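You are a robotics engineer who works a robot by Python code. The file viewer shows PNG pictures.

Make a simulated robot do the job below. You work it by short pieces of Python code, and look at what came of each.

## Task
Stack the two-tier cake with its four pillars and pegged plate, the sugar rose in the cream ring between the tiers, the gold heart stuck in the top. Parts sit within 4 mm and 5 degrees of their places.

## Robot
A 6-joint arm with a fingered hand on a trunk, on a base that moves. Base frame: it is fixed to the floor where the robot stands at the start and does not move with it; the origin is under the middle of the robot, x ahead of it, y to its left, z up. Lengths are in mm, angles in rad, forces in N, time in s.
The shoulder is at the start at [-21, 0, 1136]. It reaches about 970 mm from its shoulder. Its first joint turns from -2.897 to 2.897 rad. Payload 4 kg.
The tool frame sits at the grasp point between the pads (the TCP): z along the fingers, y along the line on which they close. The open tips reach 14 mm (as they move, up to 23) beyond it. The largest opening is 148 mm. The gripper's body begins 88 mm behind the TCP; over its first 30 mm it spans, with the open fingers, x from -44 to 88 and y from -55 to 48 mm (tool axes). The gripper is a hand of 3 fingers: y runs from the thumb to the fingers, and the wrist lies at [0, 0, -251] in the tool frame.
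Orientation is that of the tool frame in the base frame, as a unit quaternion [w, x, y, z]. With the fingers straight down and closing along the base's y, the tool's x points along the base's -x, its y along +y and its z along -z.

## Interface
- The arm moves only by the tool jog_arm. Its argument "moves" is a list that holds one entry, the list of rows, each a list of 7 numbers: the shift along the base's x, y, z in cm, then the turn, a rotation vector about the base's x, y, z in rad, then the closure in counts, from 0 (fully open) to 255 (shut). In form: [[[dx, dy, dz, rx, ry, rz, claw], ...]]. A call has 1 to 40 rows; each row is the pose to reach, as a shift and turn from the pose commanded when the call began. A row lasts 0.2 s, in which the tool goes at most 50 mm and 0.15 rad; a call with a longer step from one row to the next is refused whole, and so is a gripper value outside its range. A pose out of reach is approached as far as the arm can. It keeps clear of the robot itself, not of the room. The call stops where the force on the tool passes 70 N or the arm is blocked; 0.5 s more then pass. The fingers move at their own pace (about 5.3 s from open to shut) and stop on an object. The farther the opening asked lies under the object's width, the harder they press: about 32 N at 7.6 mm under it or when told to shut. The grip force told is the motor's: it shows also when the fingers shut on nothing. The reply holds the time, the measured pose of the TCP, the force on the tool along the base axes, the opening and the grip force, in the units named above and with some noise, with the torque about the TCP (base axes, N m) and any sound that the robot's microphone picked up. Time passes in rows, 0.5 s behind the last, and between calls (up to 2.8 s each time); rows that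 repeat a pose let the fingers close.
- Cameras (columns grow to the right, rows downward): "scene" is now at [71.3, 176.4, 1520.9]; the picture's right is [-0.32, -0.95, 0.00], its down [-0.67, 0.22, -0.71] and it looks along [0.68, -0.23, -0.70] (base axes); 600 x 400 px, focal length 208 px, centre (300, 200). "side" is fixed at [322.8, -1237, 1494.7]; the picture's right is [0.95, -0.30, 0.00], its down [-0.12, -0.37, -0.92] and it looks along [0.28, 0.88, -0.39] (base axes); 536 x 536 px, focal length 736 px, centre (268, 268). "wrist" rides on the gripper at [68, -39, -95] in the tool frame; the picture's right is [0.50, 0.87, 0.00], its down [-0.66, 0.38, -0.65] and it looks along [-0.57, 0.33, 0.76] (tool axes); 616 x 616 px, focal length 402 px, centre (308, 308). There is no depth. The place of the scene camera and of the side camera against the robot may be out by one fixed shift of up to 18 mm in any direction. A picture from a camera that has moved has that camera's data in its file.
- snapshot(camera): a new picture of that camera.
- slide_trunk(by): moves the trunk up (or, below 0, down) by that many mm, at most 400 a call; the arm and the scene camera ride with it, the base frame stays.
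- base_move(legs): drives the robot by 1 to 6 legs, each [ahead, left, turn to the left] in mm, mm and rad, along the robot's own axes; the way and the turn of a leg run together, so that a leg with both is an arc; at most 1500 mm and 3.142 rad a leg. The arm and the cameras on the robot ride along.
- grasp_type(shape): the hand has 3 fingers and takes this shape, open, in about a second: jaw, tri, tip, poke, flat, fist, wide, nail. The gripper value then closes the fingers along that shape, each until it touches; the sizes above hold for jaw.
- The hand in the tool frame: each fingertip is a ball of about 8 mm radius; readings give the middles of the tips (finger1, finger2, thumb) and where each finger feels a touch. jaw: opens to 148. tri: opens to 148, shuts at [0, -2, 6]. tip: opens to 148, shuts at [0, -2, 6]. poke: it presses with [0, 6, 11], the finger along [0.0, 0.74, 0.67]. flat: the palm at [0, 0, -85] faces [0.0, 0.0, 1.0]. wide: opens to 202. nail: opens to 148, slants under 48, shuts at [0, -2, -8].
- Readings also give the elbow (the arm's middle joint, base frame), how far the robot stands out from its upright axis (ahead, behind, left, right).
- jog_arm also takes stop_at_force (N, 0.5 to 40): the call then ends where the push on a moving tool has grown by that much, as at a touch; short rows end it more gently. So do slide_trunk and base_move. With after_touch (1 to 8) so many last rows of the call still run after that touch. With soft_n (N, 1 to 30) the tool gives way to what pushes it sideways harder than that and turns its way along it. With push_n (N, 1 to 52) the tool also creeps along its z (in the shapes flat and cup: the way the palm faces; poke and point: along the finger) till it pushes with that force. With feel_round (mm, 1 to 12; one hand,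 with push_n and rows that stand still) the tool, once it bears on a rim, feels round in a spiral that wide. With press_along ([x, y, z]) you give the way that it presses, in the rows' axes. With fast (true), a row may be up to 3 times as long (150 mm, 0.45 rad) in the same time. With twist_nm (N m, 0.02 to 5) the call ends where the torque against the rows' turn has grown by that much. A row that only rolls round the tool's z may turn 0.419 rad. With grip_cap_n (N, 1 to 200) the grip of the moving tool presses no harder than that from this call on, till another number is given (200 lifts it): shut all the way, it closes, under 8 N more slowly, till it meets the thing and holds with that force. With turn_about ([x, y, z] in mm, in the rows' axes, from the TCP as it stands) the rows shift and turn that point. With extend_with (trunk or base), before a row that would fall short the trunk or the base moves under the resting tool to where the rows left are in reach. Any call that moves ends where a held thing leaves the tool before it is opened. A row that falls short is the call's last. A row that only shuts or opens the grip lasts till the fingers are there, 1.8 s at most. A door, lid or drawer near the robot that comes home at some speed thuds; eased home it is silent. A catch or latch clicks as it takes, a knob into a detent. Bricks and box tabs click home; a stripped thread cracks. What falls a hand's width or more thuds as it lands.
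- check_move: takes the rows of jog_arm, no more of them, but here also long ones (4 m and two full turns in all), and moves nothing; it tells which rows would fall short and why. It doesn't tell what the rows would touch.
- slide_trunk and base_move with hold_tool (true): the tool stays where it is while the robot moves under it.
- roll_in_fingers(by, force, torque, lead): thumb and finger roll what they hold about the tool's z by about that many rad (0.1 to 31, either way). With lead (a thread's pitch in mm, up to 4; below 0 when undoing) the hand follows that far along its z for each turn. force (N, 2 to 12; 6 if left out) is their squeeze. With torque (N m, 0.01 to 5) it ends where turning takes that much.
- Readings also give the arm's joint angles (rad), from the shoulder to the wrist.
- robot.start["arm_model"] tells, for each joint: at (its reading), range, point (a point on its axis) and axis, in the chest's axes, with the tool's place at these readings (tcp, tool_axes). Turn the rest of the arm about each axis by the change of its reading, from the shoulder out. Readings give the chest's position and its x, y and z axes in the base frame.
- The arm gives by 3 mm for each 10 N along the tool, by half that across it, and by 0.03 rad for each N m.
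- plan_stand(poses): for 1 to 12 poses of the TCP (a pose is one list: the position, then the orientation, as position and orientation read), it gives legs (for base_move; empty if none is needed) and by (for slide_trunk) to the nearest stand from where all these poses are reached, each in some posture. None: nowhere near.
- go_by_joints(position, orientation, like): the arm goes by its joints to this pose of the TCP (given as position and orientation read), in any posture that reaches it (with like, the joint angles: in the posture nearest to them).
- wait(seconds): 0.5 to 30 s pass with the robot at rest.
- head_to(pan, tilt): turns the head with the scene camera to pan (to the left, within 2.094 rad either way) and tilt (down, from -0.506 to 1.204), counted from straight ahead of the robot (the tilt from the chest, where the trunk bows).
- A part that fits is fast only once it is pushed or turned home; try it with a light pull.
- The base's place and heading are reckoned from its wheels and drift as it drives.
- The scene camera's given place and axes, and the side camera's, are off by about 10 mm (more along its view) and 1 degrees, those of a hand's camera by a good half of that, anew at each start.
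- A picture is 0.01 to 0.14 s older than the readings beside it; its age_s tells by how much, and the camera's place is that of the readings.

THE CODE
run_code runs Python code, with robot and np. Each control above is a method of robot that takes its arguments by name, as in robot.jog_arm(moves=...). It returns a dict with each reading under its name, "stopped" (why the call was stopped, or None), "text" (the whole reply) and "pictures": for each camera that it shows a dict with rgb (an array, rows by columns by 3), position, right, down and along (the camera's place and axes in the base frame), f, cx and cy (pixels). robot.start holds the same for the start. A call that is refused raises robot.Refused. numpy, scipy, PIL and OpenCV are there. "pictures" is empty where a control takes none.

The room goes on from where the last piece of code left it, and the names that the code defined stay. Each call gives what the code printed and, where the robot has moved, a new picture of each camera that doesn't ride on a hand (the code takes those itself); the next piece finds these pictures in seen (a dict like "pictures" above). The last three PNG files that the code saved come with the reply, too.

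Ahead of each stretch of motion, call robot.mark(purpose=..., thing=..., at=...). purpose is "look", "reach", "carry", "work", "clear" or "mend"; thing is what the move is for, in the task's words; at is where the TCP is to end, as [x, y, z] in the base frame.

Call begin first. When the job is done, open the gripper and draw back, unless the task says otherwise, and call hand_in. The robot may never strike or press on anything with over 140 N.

Request:
begin()

```text
The code runs in /workdir/runs/start0.
clock: 0.0
position: [345.8, 4.6, 1141.5]
orientation: [0.0, 0.0, 1.0, 0.0]
wrist_force: [0.6, -0.6, -0.2]
wrist_torque: [-0.01, 0.0, -0.02]
width: 147.9
gripper_force: 0.1
shape: jaw
fingertips: [[70.7, 41.0, 5.6], [-71.1, 41.0, 5.5], [-0.2, -81.7, 6.2]]
joint angles: [-0.01, -0.117, 0.0, 2.021, -0.002, 1.115, -1.559]
elbow: [17.9, 0.7, 1510.3]
trunk travel left (down, up): [-285.0, 32.0]
robot x, y, heading: [-0.5, -0.6, 0.001]
stands out: [428.0, 270.0, 355.0, 260.0]
chest position: [-51.1, -0.3, 1140.4]
chest axes: [[0.9926, 0.0, -0.1211], [0.0, 1.0, 0.0], [0.1211, 0.0, 0.9926]]
head pan, tilt: [-0.325, 0.778]
at 0 s; pictures: scene, side
```

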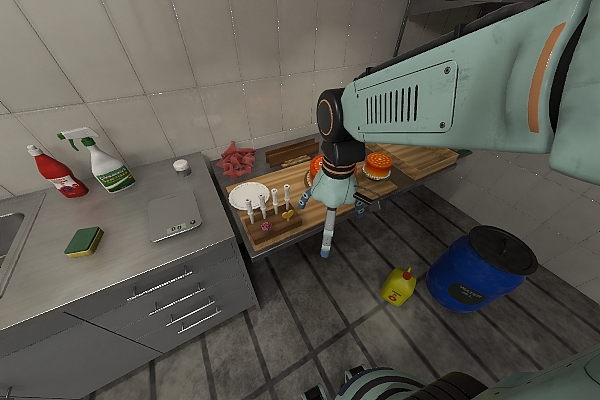

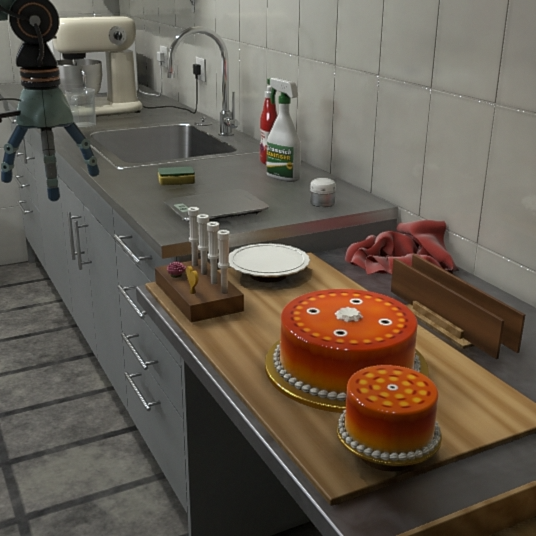

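```python
from PIL import Image
import cv2, json
print(robot.start.keys())
for k,v in robot.start.items():
    if k!='pictures': print(k,v)
def save(p,name,box=None,s=3):
    im=Image.fromarray(p['rgb'] if isinstance(p,dict) else p)
    if box: im=im.crop(box)
    im=im.resize((int(im.width*s),int(im.height*s)),Image.BICUBIC); im.save(name)
P0=robot.start['pictures']
for k,p in P0.items(): print(k,{a:b for a,b in p.items() if a!='rgb'})
save(P0['side'],'a.png',(130,180,470,490),4)
save(P0['scene'],'b.png',(210,130,430,270),6)
w=robot.snapshot(camera='wrist'); print(w['text'])
save(w['pictures']['wrist'],'c.png',None,2)
```

```text
dict_keys(['stopped', 'text', 'clock', 'position', 'orientation', 'wrist_force', 'wrist_torque', 'width', 'gripper_force', 'shape', 'fingertips', 'joint angles', 'elbow', 'trunk travel left (down, up)', 'robot x, y, heading', 'stands out', 'chest position', 'chest axes', 'head pan, tilt', 'pictures', 'arm_model'])
stopped None
text clock: 0.0
position: [345.8, 4.6, 1141.5]
orientation: [0.0, 0.0, 1.0, 0.0]
wrist_force: [0.6, -0.6, -0.2]
wrist_torque: [-0.01, 0.0, -0.02]
width: 147.9
gripper_force: 0.1
shape: jaw
fingertips: [[70.7, 41.0, 5.6], [-71.1, 41.0, 5.5], [-0.2, -81.7, 6.2]]
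joint angles: [-0.01, -0.117, 0.0, 2.021, -0.002, 1.115, -1.559]
elbow: [17.9, 0.7, 1510.3]
trunk travel left (down, up): [-285.0, 32.0]
robot x, y, heading: [-0.5, -0.6, 0.001]
stands out: [428.0, 270.0, 355.0, 260.0]
chest position: [-51.1, -0.3, 1140.4]
chest axes: [[0.9926, 0.0, -0.1211], [0.0, 1.0, 0.0], [0.1211, 0.0, 0.9926]]
head pan, tilt: [-0.325, 0.778]
clock 0.0
position [345.8, 4.6, 1141.5]
orientation [0.0, 0.0, 1.0, 0.0]
wrist_force [0.6, -0.6, -0.2]
wrist_torque [-0.01, 0.0, -0.02]
width 147.9
gripper_force 0.1
shape jaw
fingertips [[70.7, 41.0, 5.6], [-71.1, 41.0, 5.5], [-0.2, -81.7, 6.2]]
joint angles [-0.01, -0.117, 0.0, 2.021, -0.002, 1.115, -1.559]
elbow [17.9, 0.7, 1510.3]
trunk travel left (down, up) [-285.0, 32.0]
robot x, y, heading [-0.5, -0.6, 0.001]
stands out [428.0, 270.0, 355.0, 260.0]
chest position [-51.1, -0.3, 1140.4]
chest axes [[0.9926, 0.0, -0.1211], [0.0, 1.0, 0.0], [0.1211, 0.0, 0.9926]]
head pan, tilt [-0.325, 0.778]
arm_model {'at': [-0.011, -0.11711, 0.0, 2.02144, -0.00157, 1.11579, -1.5591], 'range': [[-2.86234, 2.86234], [-1.46608, 2.05949], [0.0, 0.0], [0.03491, 2.56563], [-2.86234, 2.86234], [-2.00713, 2.00713], [-3.00197, 3.00197]], 'point': [[30.0, 0.0, -167.5], [30.0, 0.0, 0.0], [16.9, -0.1, 111.5], [24.0, -0.1, 376.3], [140.9, 1.2, 376.0], [363.0, 3.7, 299.1], [371.5, 3.7, 229.6]], 'axis': [[0.0, 0.0, -1.0], [-0.011, 0.9999, 0.0], [0.0, 0.0, 0.0], [-0.011, 0.9999, 0.0], [0.9448, 0.0104, -0.3274], [-0.0116, 0.9999, -0.0015], [0.1213, -0.0001, -0.9926]], 'slides': [False, False, False, False, False, False, False], 'tcp': [393.4, 3.7, 50.2], 'tool_axes': [[-0.9926, 0.0, -0.1213], [0.0, 1.0, -0.0001], [0.1213, -0.0001, -0.9926]]}
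scene {'position': array([  71.3,  176.4, 1520.9]), 'right': array([-0.3194, -0.9476,  0.    ]), 'down': array([-0.6651,  0.2242, -0.7123]), 'along': array([ 0.675 , -0.2275, -0.7019]), 'f': 208.5, 'cx': 300.0, 'cy': 200.0, 'age_s': 0.044}
wrist {'position': array([ 277.7,  -35.8, 1236.1]), 'right': array([-4.994e-01,  8.663e-01, -4.000e-04]), 'down': array([0.6559, 0.3785, 0.6531]), 'along': array([ 0.566 ,  0.3259, -0.7572]), 'f': 401.7, 'cx': 308.0, 'cy': 308.0, 'age_s': 0.044}
side {'position': array([  322.8, -1237. ,  1494.7]), 'right': array([ 0.9527, -0.3038,  0.    ]), 'down': array([-0.1172, -0.3676, -0.9226]), 'along': array([ 0.2803,  0.879 , -0.3858]), 'f': 736.3, 'cx': 268.0, 'cy': 268.0, 'age_s': 0.021}
taken
at 0 s; pictures: a.png, b.png, c.png
```

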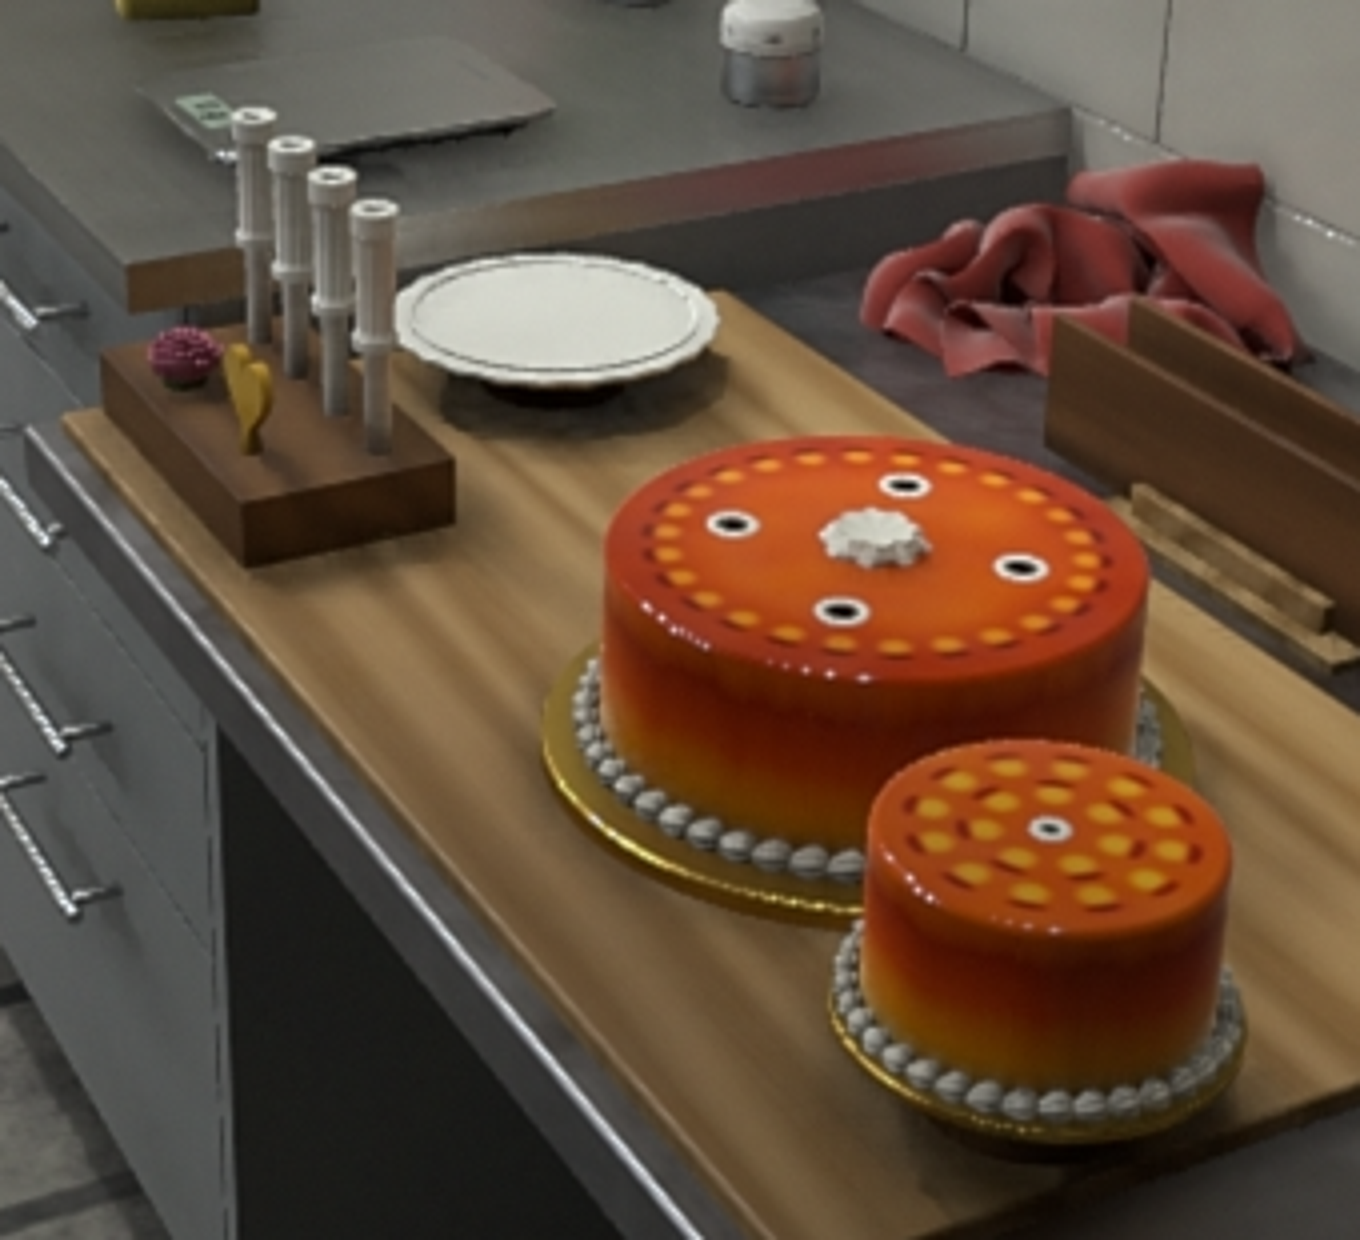

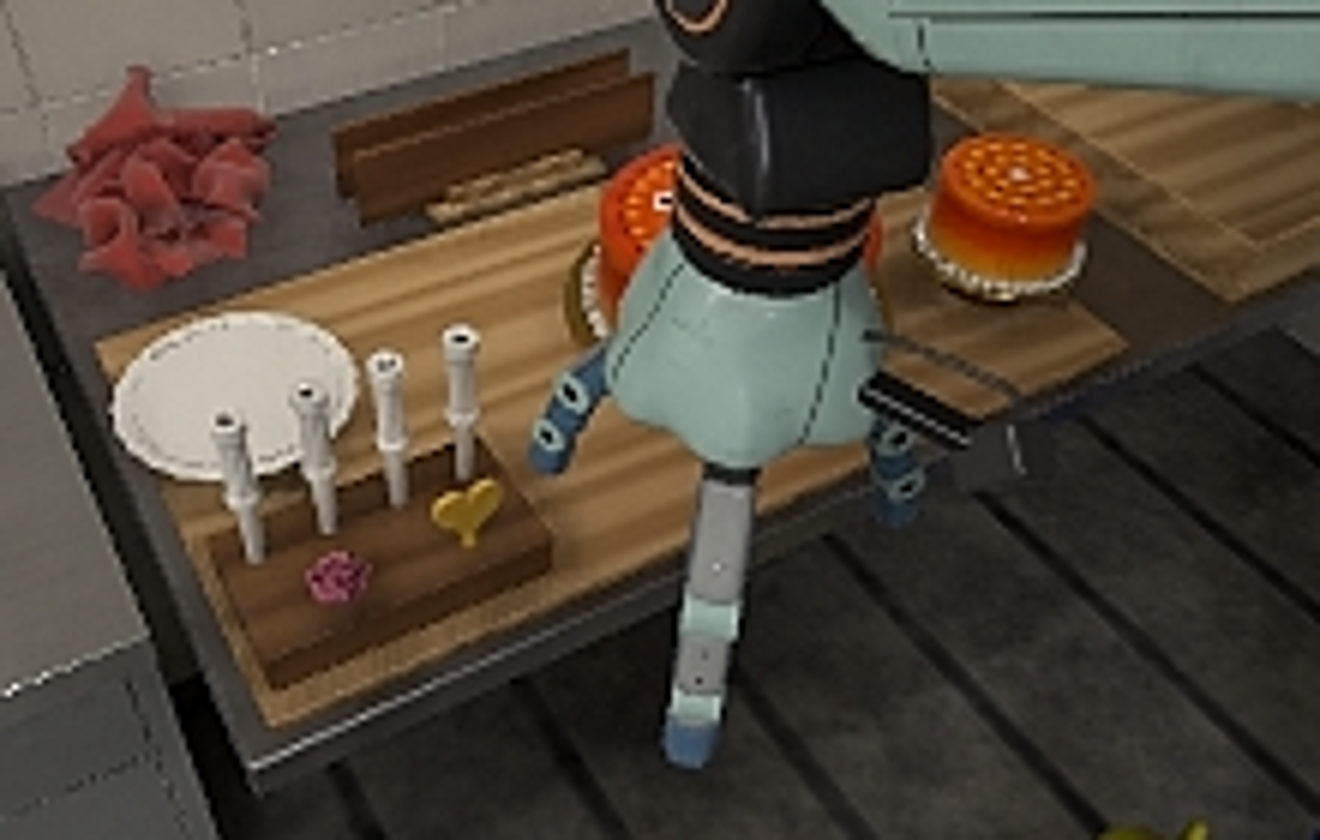

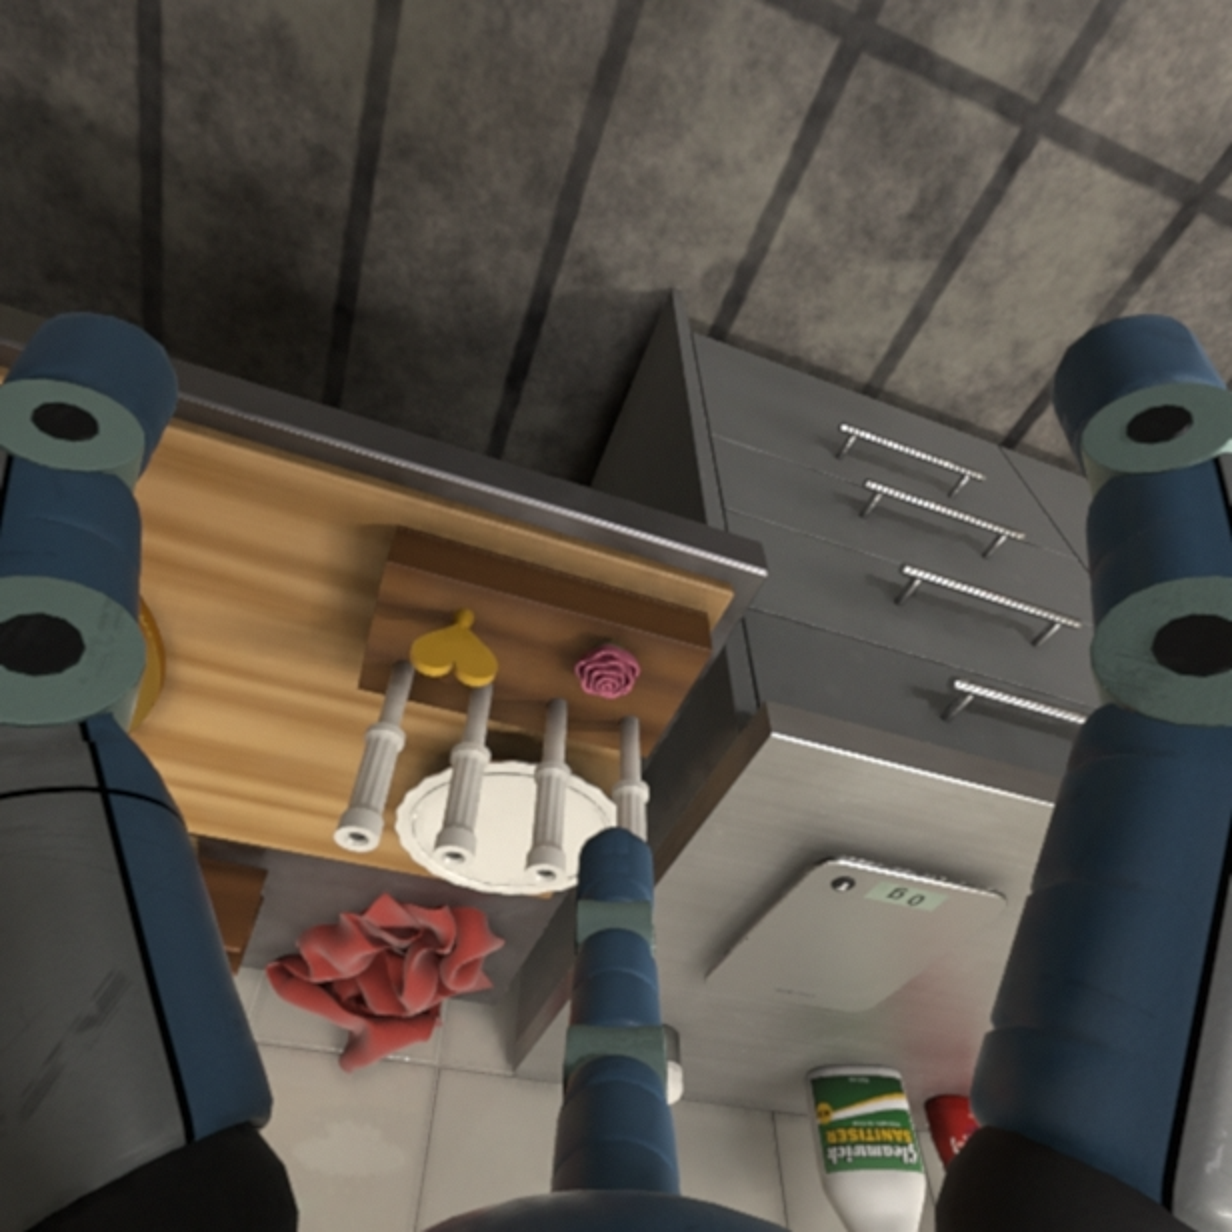

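```python
np.set_printoptions(precision=2,suppress=True,linewidth=160)
from scipy.spatial.transform import Rotation as Rot
from scipy.optimize import least_squares
def ray(p,u,v):
    d=np.array(p['along'])+np.array(p['right'])*(u-p['cx'])/p['f']+np.array(p['down'])*(v-p['cy'])/p['f']
    return np.array(p['position'],float),d/np.linalg.norm(d)
def proj(p,X):
    d=np.asarray(X,float)-p['position']; z=d@p['along']
    return np.stack([p['cx']+p['f']*(d@p['right'])/z,p['cy']+p['f']*(d@p['down'])/z],-1)
def tri(obs):
    A=np.zeros((3,3));b=np.zeros(3);rs=[ray(*o) for o in obs]
    for o,d in rs:
        M=np.eye(3)-np.outer(d,d);A+=M;b+=M@o
    X=np.linalg.solve(A,b)
    return X,[round(float(np.linalg.norm(np.cross(X-o,d))),1) for o,d in rs]
def onz(p,u,v,z):
    o,d=ray(p,u,v);return o+d*(z-o[2])/d[2]
W0=w['pictures']['wrist']
S=lambda u,v:(P0['side'],130+u/4,180+v/4)
C=lambda u,v:(P0['scene'],210+u/6,130+v/6)
Wr=lambda u,v:(W0,u/2,v/2)
obs={'p1':[S(254,116),C(226,421)],'p2':[S(292,145),C(307,392),Wr(546,874)],'p3':[S(332,176),C(385,363),Wr(454,856)],'p4':[S(374,209),C(460,337),Wr(358,837)],
'p4b':[S(378,450),C(463,476),Wr(403,668)],'p3b':[S(336,412),C(397,503),Wr(481,688)],'p2b':[S(296,375),C(328,531),Wr(556,706)],'p1b':[S(259,340),C(254,559),Wr(630,723)],
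'rose':[S(185,350),C(338,577),Wr(607,672)],'heartb':[S(251,452),C(469,543),Wr(466,613)],
'blk_near':[S(245,503),C(552,540),Wr(386,560)],'blk_2':[S(455,459),C(478,437),Wr(359,687)],'blk3':[S(101,350),C(268,662),Wr(711,648)],
'plate':[S(556,316),C(235,394),Wr(510,826)],'small':[S(1050,828),C(1019,174)],'boardc':[S(63,415),C(272,724),Wr(733,592)],'boardfar':[S(722,291),C(96,345)]}
for k,o in obs.items():
    print(k,*tri(o), tri([o[0],o[2]]) if len(o)>2 else '')
```

```text
p1 [ 613.32  184.24 1020.45] [3.0, 3.0] 
p2 [ 622.38  128.79 1015.35] [8.4, 6.4, 12.3] (array([ 616.21,  117.45, 1020.23]), [8.6, 8.6])
p3 [ 630.71   79.8  1015.59] [7.3, 6.3, 11.6] (array([ 625.24,   70.97, 1019.09]), [8.0, 8.0])
p4 [ 638.74   31.21 1015.46] [6.4, 5.8, 10.6] (array([ 634.25,   24.67, 1017.78]), [7.5, 7.5])
p4b [638.93  32.29 892.74] [4.0, 8.0, 10.3] (array([633.55,  22.45, 898.44]), [4.2, 4.2])
p3b [630.12  80.71 893.12] [4.6, 8.3, 10.9] (array([624.18,  68.84, 900.26]), [4.1, 4.1])
p2b [621.07 129.21 893.61] [5.7, 8.6, 11.9] (array([614.3 , 114.64, 902.39]), [4.6, 4.6])
p1b [612.84 179.1  893.46] [6.6, 8.6, 12.8] (array([605.06, 161.72, 903.53]), [5.5, 5.5])
rose [564.45 132.91 912.74] [6.1, 7.9, 11.8] (array([558.03, 118.53, 921.2 ]), [5.5, 5.5])
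heartb [578.8   46.55 894.1 ] [3.7, 7.0, 9.3] (array([574.12,  37.58, 899.38]), [4.0, 4.0])
blk_near [564.65  -5.65 893.63] [2.8, 7.1, 8.6] (array([560.67, -13.52, 898.37]), [3.0, 3.0])
blk_2 [671.72  13.17 891.47] [4.2, 6.7, 9.5] (array([666.96,   5.59, 895.45]), [5.1, 5.1])
blk3 [529.8  184.72 895.99] [6.6, 8.0, 12.2] (array([523.13, 166.1 , 907.51]), [4.8, 4.8])
plate [772.15 166.38 888.94] [9.9, 9.4, 17.1] (array([762.42, 151.27, 895.84]), [11.2, 11.2])
small [ 752.91 -459.05  955.92] [3.7, 3.7] 
boardc [509.55 190.91 860.42] [5.5, 8.1, 11.8] (array([503.12, 172.  , 872.59]), [3.3, 3.3])
boardfar [908.64 272.86 856.39] [1.5, 1.5]
at 0 s; pictures: none, as the robot has not moved
```

```python
for h in [(905,485),(733,523)]: print(tri([S(*h),C(665,200)]))
for z in (945,955):
    H=np.array([onz(*S(*h),z) for h in [(905,485),(733,523),(842,611),(1021,567)]]); print(H,H.mean(0),np.linalg.norm(H-H.mean(0),axis=1))
    print('big dia',np.linalg.norm(onz(*S(604,555),z)-onz(*S(1149,565),z)),'small dia',np.linalg.norm(onz(*S(868,830),z)-onz(*S(1232,845),z)))
print('small board',np.linalg.norm(onz(*S(828,1005),890)-onz(*S(1248,1020),890)),onz(*S(1038,1010),890))
print('plate',np.linalg.norm(onz(*S(393,318),892)-onz(*S(720,318),892)))
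q=[0,0,1,0]
r=robot.plan_stand(poses=[[770,160,885]+q,[770,160,1060]+q,[753,-459,920]+q,[753,-459,1100]+q,[750,-230,1200]+q,[560,130,910]+q,[612,180,1120]+q]);print(r['text'])
save(P0['side'],'a.png',(0,0,130,220),6)
save(P0['scene'],'b.png',None,2)
```

```text
(array([ 821.32, -181.14,  949.7 ]), [1.7, 1.7])
(array([ 763.86, -166.36,  958.64]), [29.7, 29.7])
[[ 823.29 -174.81  945.  ]
 [ 738.23 -187.33  945.  ]
 [ 751.09 -275.46  945.  ]
 [ 836.48 -261.95  945.  ]] [ 787.27 -224.89  945.  ] [61.68 61.77 62.18 61.6 ]
big dia 224.81484520674414 small dia 125.16883800572714
[[ 814.18 -194.14  955.  ]
 [ 730.67 -206.42  955.  ]
 [ 743.3  -292.96  955.  ]
 [ 827.13 -279.69  955.  ]] [ 778.82 -243.3   955.  ] [60.56 60.65 61.05 60.48]
big dia 220.72507178111692 small dia 122.89179892976327
small board 144.41995560812612 [ 743.   -474.14  890.  ]
plate 178.36727209815416
legs: [[375.0, -150.0, 0.0]]
by: 0.0
at 0 s; pictures: scene, side, a.png, b.png
```

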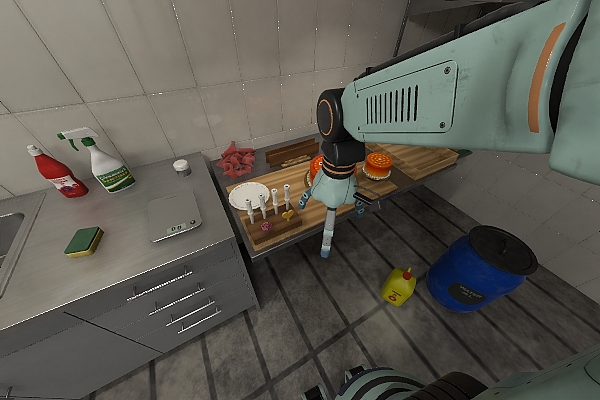

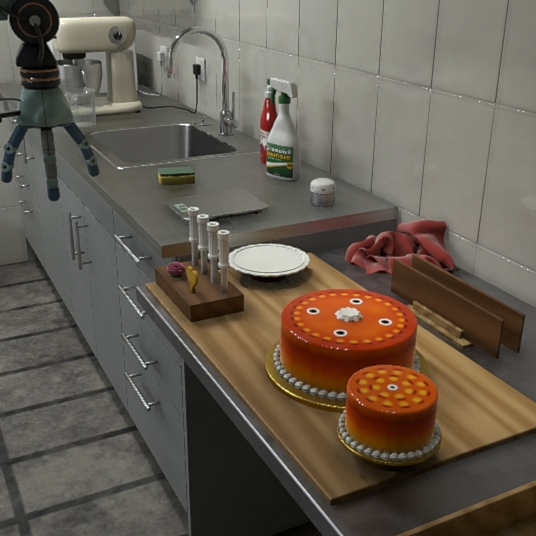

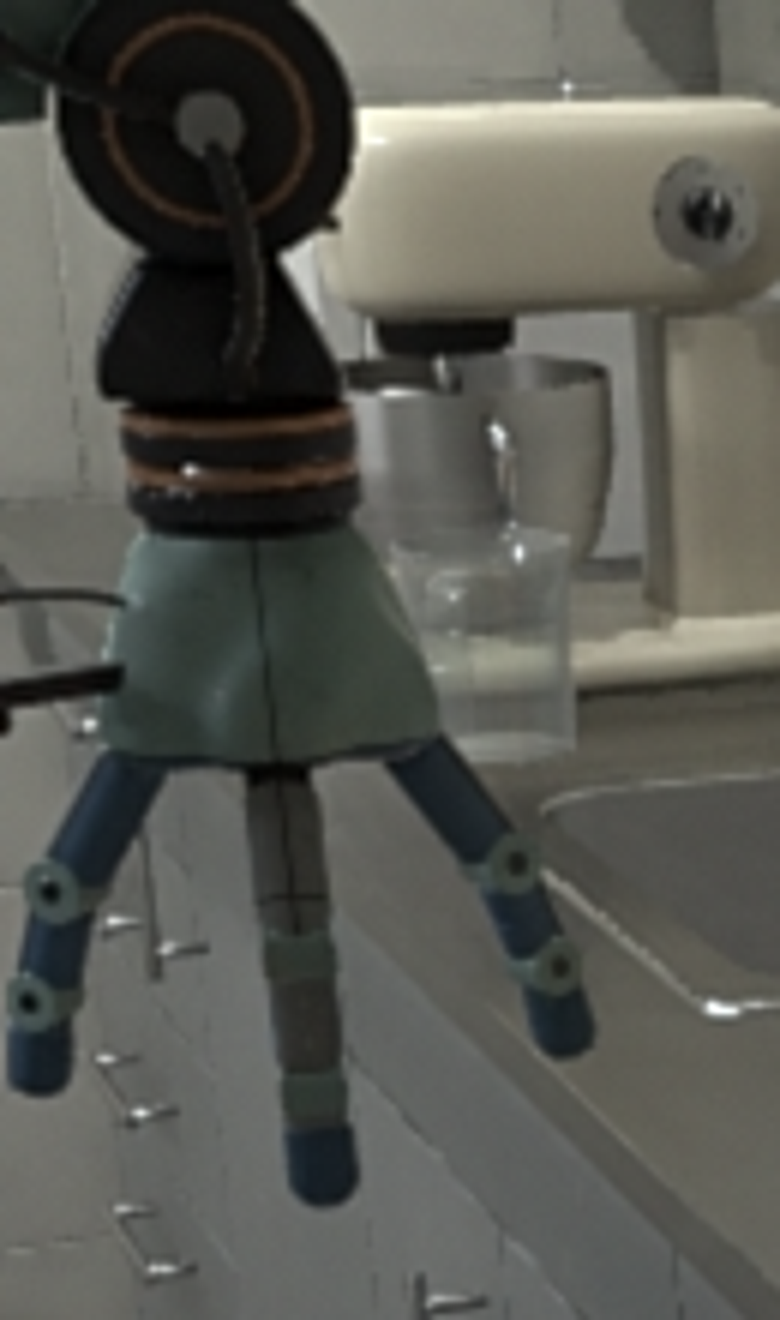

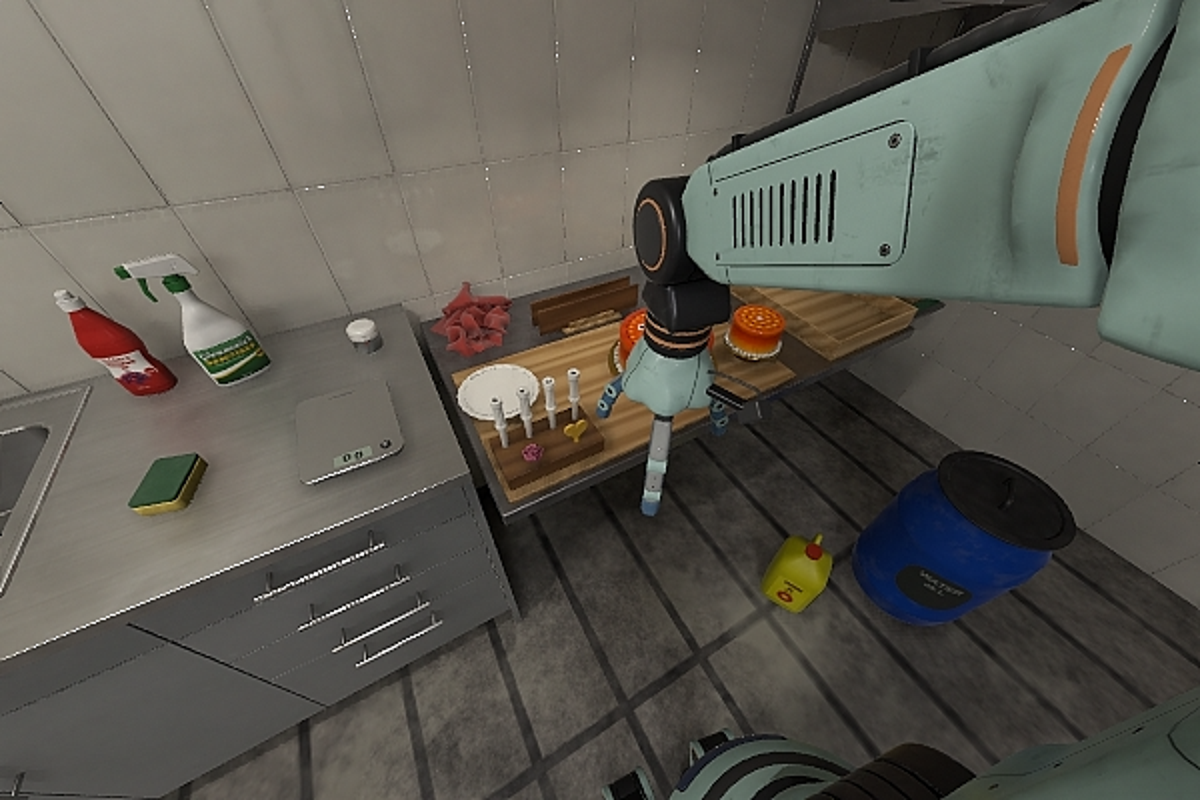

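```python
for n,(u,v) in dict(jug=(385,298),jug2=(398,306),barrel=(435,297),barrel2=(465,312),cab=(259,308),cab2=(165,353),wheel=(355,368),wheel2=(312,387)).items(): print(n,onz(P0['scene'],u,v,0),onz(P0['scene'],u,v,200))
p0=np.array(robot.start['position'])
for z in (885,1060,1200):
  for x in (550,600,650,700):
    r=robot.check_move(moves=[[list((np.array([x,0,z])-p0)/10)+[0,0,0,0]]]); print(x,z,r['text'][:300])
```

```text
jug [ 411.92 -569.5     0.  ] [ 367.13 -471.41  200.  ]
jug2 [ 338.23 -622.5     0.  ] [ 303.12 -517.44  200.  ]
barrel [ 305.   -908.03    0.  ] [ 274.27 -765.43  200.  ]
barrel2 [  162.41 -1025.38     0.  ] [ 150.42 -867.34  200.  ]
cab [629.88 282.88   0.  ] [556.43 268.88 200.  ]
cab2 [560.32 860.19   0.  ] [496.01 770.27 200.  ]
wheel [ 136.67 -177.43    0.  ] [ 128.07 -130.9   200.  ]
wheel2 [139.48  84.57   0.  ] [130.51  96.64 200.  ]
550 885 every row is in reach
fingertips at the last pose, as now bent (base frame): [[479.0, 40.0, 879.0], [621.0, 40.0, 879.0], [550.0, -83.0, 879.0]]
600 885 every row is in reach
fingertips at the last pose, as now bent (base frame): [[529.0, 40.0, 879.0], [671.0, 40.0, 879.0], [600.0, -83.0, 879.0]]
650 885 every row is in reach
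fingertips at the last pose, as now bent (base frame): [[579.0, 40.0, 879.0], [721.0, 40.0, 879.0], [650.0, -83.0, 879.0]]
700 885 every row is in reach
fingertips at the last pose, as now bent (base frame): [[629.0, 40.0, 879.0], [771.0, 40.0, 879.0], [700.0, -83.0, 879.0]]
550 1060 every row is in reach
fingertips at the last pose, as now bent (base frame): [[479.0, 40.0, 1054.0], [621.0, 40.0, 1054.0], [550.0, -83.0, 1054.0]]
600 1060 every row is in reach
fingertips at the last pose, as now bent (base frame): [[529.0, 40.0, 1054.0], [671.0, 40.0, 1054.0], [600.0, -83.0, 1054.0]]
650 1060 every row is in reach
fingertips at the last pose, as now bent (base frame): [[579.0, 40.0, 1054.0], [721.0, 40.0, 1054.0], [650.0, -83.0, 1054.0]]
700 1060 would fall short: row 1 (row 1: the arm is stretched; short by 20.0 mm and 0.0 rad; no clear posture reaches the last pose from here; it does with the base 100.0 mm ahead and 0.0 to the left; it does with the tool turned by [0.367, -0.367, 0.0] rad about the base axes; with extend_with the robot loo
550 1200 every row is in reach
fingertips at the last pose, as now bent (base frame): [[479.0, 40.0, 1194.0], [621.0, 40.0, 1194.0], [550.0, -83.0, 1194.0]]
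600 1200 every row is in reach
fingertips at the last pose, as now bent (base frame): [[529.0, 40.0, 1194.0], [671.0, 40.0, 1194.0], [600.0, -83.0, 1194.0]]
650 1200 would fall short: row 1 (row 1: the arm is stretched; short by 17.0 mm and 0.0 rad; no clear posture reaches the last pose from here; it does with the base 100.0 mm ahead and 0.0 to the left; it does with the tool turned by [0.367, -0.367, 0.0] rad about the base axes; with extend_with the robot loo
700 1200 would fall short: row 1 (row 1: the arm is stretched; short by 65.0 mm and 0.0 rad; no clear posture reaches the last pose from here; it does with the base 200.0 mm ahead and 0.0 to the left; it does with the tool turned by [0.0, -0.524, 0.0] rad about the base axes; with extend_with the robot looks
at 0 s; pictures: scene, side
```

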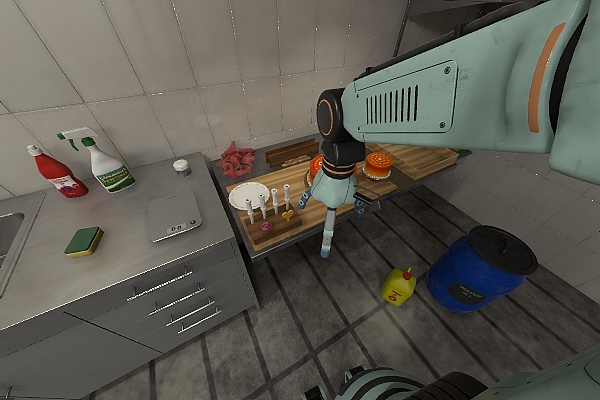

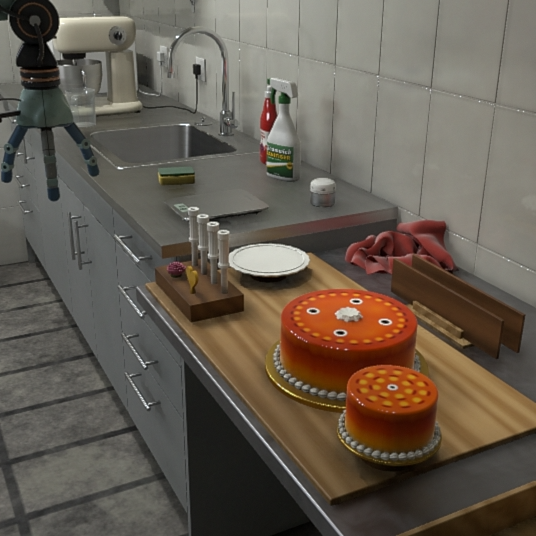

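```python
LOG={}
def brief(r):
    print({k:r.get(k) for k in ('stopped','clock','position','orientation','wrist_force','wrist_torque','width','gripper_force','fingertips','joint angles')})
    known=('clock','position','orientation','wrist_force','wrist_torque','width','gripper_force','fingertips','joint angles','elbow','trunk travel','robot x','stands out','chest','head pan','shape')
    for l in r['text'].split('\n'):
        if not l.startswith(known): print('  >',l)
def snap(name,r,cams=('wrist','side','scene')):
    d={'r':r}
    for c in cams: d[c]=robot.snapshot(camera=c)['pictures'][c]
    LOG[name]=d; return d
robot.mark(purpose='reach',thing='first pillar',at=[626,-125,1141])
r=robot.base_move(legs=[[280,-130,0]]); print(r['text'])
d=snap('A',r)
save(d['wrist'],'a.png',None,2); save(d['scene'],'b.png',(150,100,500,380),4)
```

```text
clock: 2.4
position: [624.4, -128.0, 1141.5]
orientation: [0.0, 0.002, 1.0, 0.0]
wrist_force: [-0.3, 0.6, -1.0]
wrist_torque: [0.0, 0.03, 0.0]
width: 147.9
gripper_force: 0.0
shape: jaw
fingertips: [[70.7, 41.0, 5.6], [-71.1, 41.0, 5.5], [-0.2, -81.7, 6.2]]
joint angles: [-0.01, -0.117, 0.0, 2.021, -0.002, 1.115, -1.559]
elbow: [296.5, -130.0, 1509.4]
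trunk travel left (down, up): [-285.0, 32.0]
robot x, y, heading: [279.8, -128.1, -0.004]
stands out: [429.0, 270.0, 355.0, 260.0]
chest position: [228.5, -130.6, 1139.4]
chest axes: [[0.9926, -0.0028, -0.1216], [0.0028, 1.0, 0.0002], [0.1216, -0.0005, 0.9926]]
head pan, tilt: [-0.325, 0.778]
at 2 s; pictures: scene, side, a.png, b.png
```

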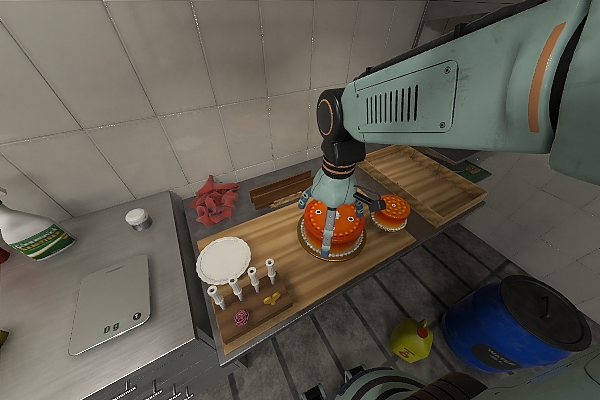

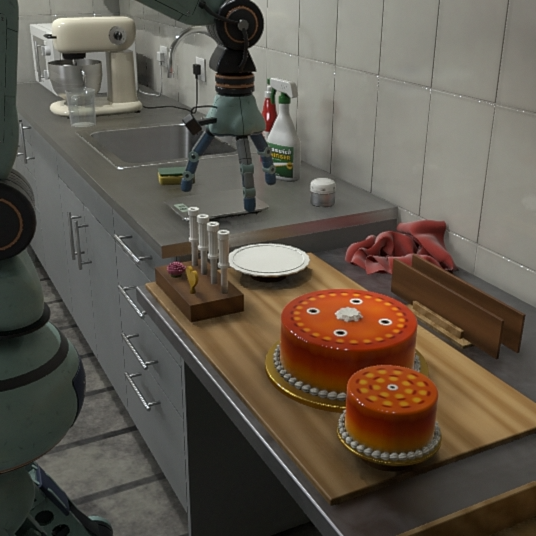

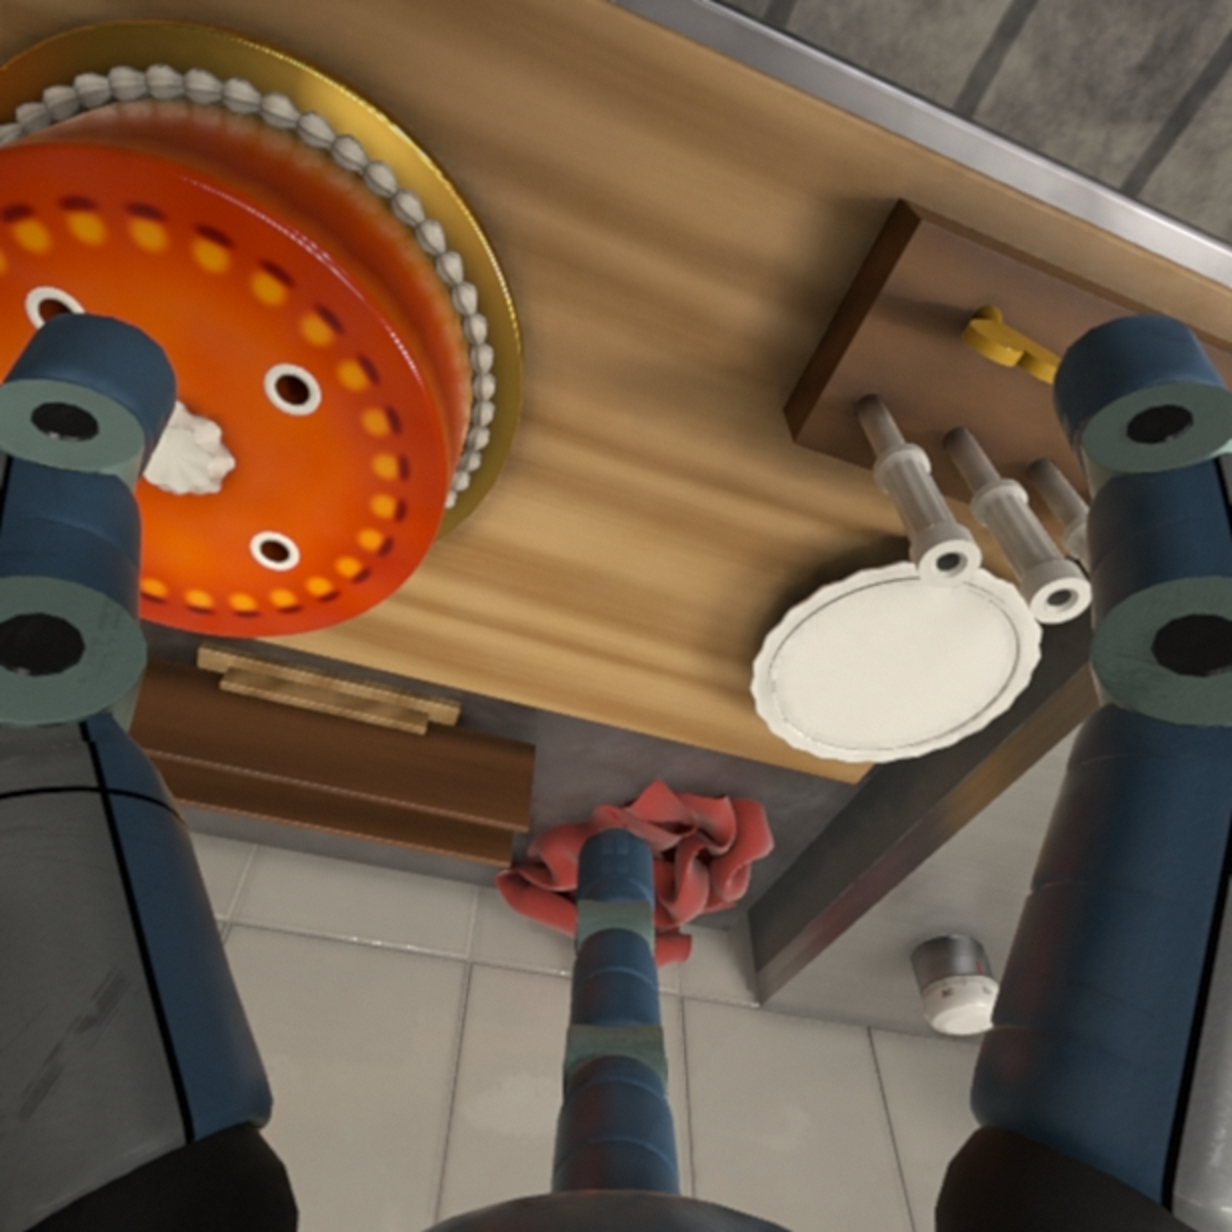

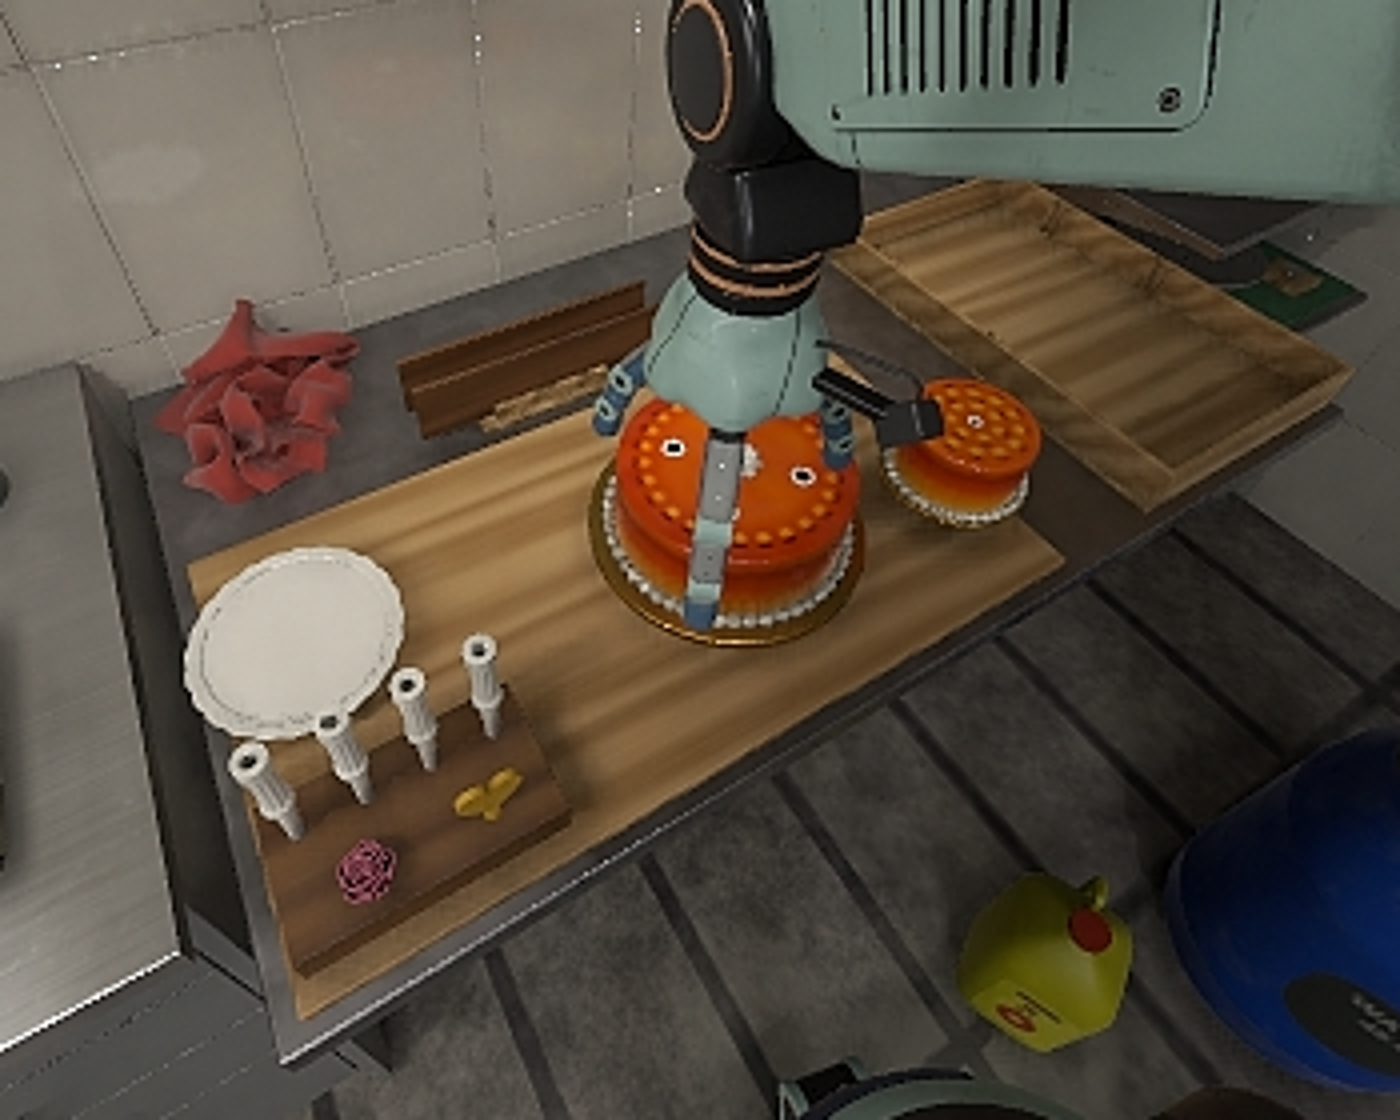

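```python
WA=LOG['A']['wrist']
for a,b in [((358,837),(950,562)),((454,856),(1061,600)),((386,560),(921,219)),((359,687),(795,442))]:
    print(tri([Wr(*a),(WA,b[0]/2,b[1]/2)]))
def Rq(q): return Rot.from_quat([q[1],q[2],q[3],q[0]])
RD=Rq([0,0,1,0])
def Ryaw(deg): return Rot.from_euler('z',deg,degrees=True)*RD
ST={'p':np.array(r['position'],float),'R':Rq(r['orientation']),'c':0}
def cw(wd): return float(np.clip(255*(1-wd/148),0,255))
def path(pts,R1=None,c=None,step=35,blend=40,nmin=2,rstep=0.12,rspan=(0,1),hold=0,cfrom=0):
    P=[ST['p']]+[np.array(p,float) for p in pts]
    D=[P[0]]
    for i in range(1,len(P)-1):
        a,b,c2=P[i-1],P[i],P[i+1]
        la,lb=np.linalg.norm(a-b),np.linalg.norm(c2-b)
        s=b+(a-b)/la*min(blend,la*(0.5 if i>1 else 1)); e=b+(c2-b)/lb*min(blend,lb*(0.5 if i<len(P)-2 else 1))
        for t in np.linspace(0,1,12): D.append((1-t)**2*s+2*t*(1-t)*b+t*t*e)
    D.append(P[-1]); D=np.array(D)
    L=np.r_[0,np.cumsum(np.linalg.norm(np.diff(D,axis=0),axis=1))]
    R1=ST['R'] if R1 is None else R1
    rv=(R1*ST['R'].inv()).as_rotvec()
    n=int(max(nmin,np.ceil(1.5*L[-1]/step),np.ceil(1.5*np.linalg.norm(rv)/rstep/(rspan[1]-rspan[0]))))
    n=min(n,40-hold)
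    rows=[]
    cc=ST['c'] if c is None else c
    for i in range(1,n+1):
        t=i/n; s=3*t*t-2*t**3
        p=np.array([np.interp(s*L[-1],L,D[:,k]) for k in range(3)])
        tr=np.clip((t-rspan[0])/(rspan[1]-rspan[0]),0,1); sr=3*tr*tr-2*tr**3
        rows.append([float(x) for x in list((p-ST['p'])/10)+list(rv*sr)+[cc if t>=cfrom else ST['c']]])
    rows+= [rows[-1]]*hold
    return rows,P[-1],R1,cc
def go(pts,R1=None,c=None,quiet=False,opts={},**kw):
    global r
    rows,p1,R1,cc=path(pts,R1,c,**kw)
    r=robot.jog_arm(moves=[rows],**opts)
    ST.update(p=p1,R=R1,c=cc)
    if r['stopped'] or 'push_n' in opts or 'soft_n' in opts: ST['p']=np.array(r['position'],float)
    if not quiet: print(len(rows),'rows; cmd',ST['p']); brief(r)
    return r
X4=tri([Wr(358,837),(WA,475,281)])[0]
t=[X4[0],X4[1],1065]
robot.mark(purpose='reach',thing='first pillar',at=t)
go([t],Ryaw(10),cw(50),nmin=15)
d=snap('B',r); save(d['wrist'],'a.png',None,2); save(d['side'],'b.png',(130,60,330,330),5)
```

```text
(array([649.25,  26.54, 999.69]), [0.2, 0.2])
(array([641.33,  75.89, 999.71]), [0.6, 0.6])
(array([574.17, -12.49, 877.65]), [0.4, 0.4])
(array([681.77,   6.93, 875.9 ]), [0.5, 0.5])
15 rows; cmd [ 649.25   26.54 1065.  ]
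{'stopped': None, 'clock': 5.7, 'position': [648.9, 26.1, 1066.3], 'orientation': [0.002, -0.086, 0.996, 0.001], 'wrist_force': [0.1, -0.3, -0.4], 'wrist_torque': [0.03, -0.01, 0.01], 'width': 49.1, 'gripper_force': 0.0, 'fingertips': [[28.0, 17.1, 5.6], [-27.8, 16.2, 6.2], [0.4, -32.7, 5.7]], 'joint angles': [-0.408, 0.113, 0.0, 1.984, -0.059, 0.929, -1.304]}
  > joints allow a turn about the tool's z of: [4.189, -1.571]
at 6 s; pictures: scene, side, a.png, b.png
```

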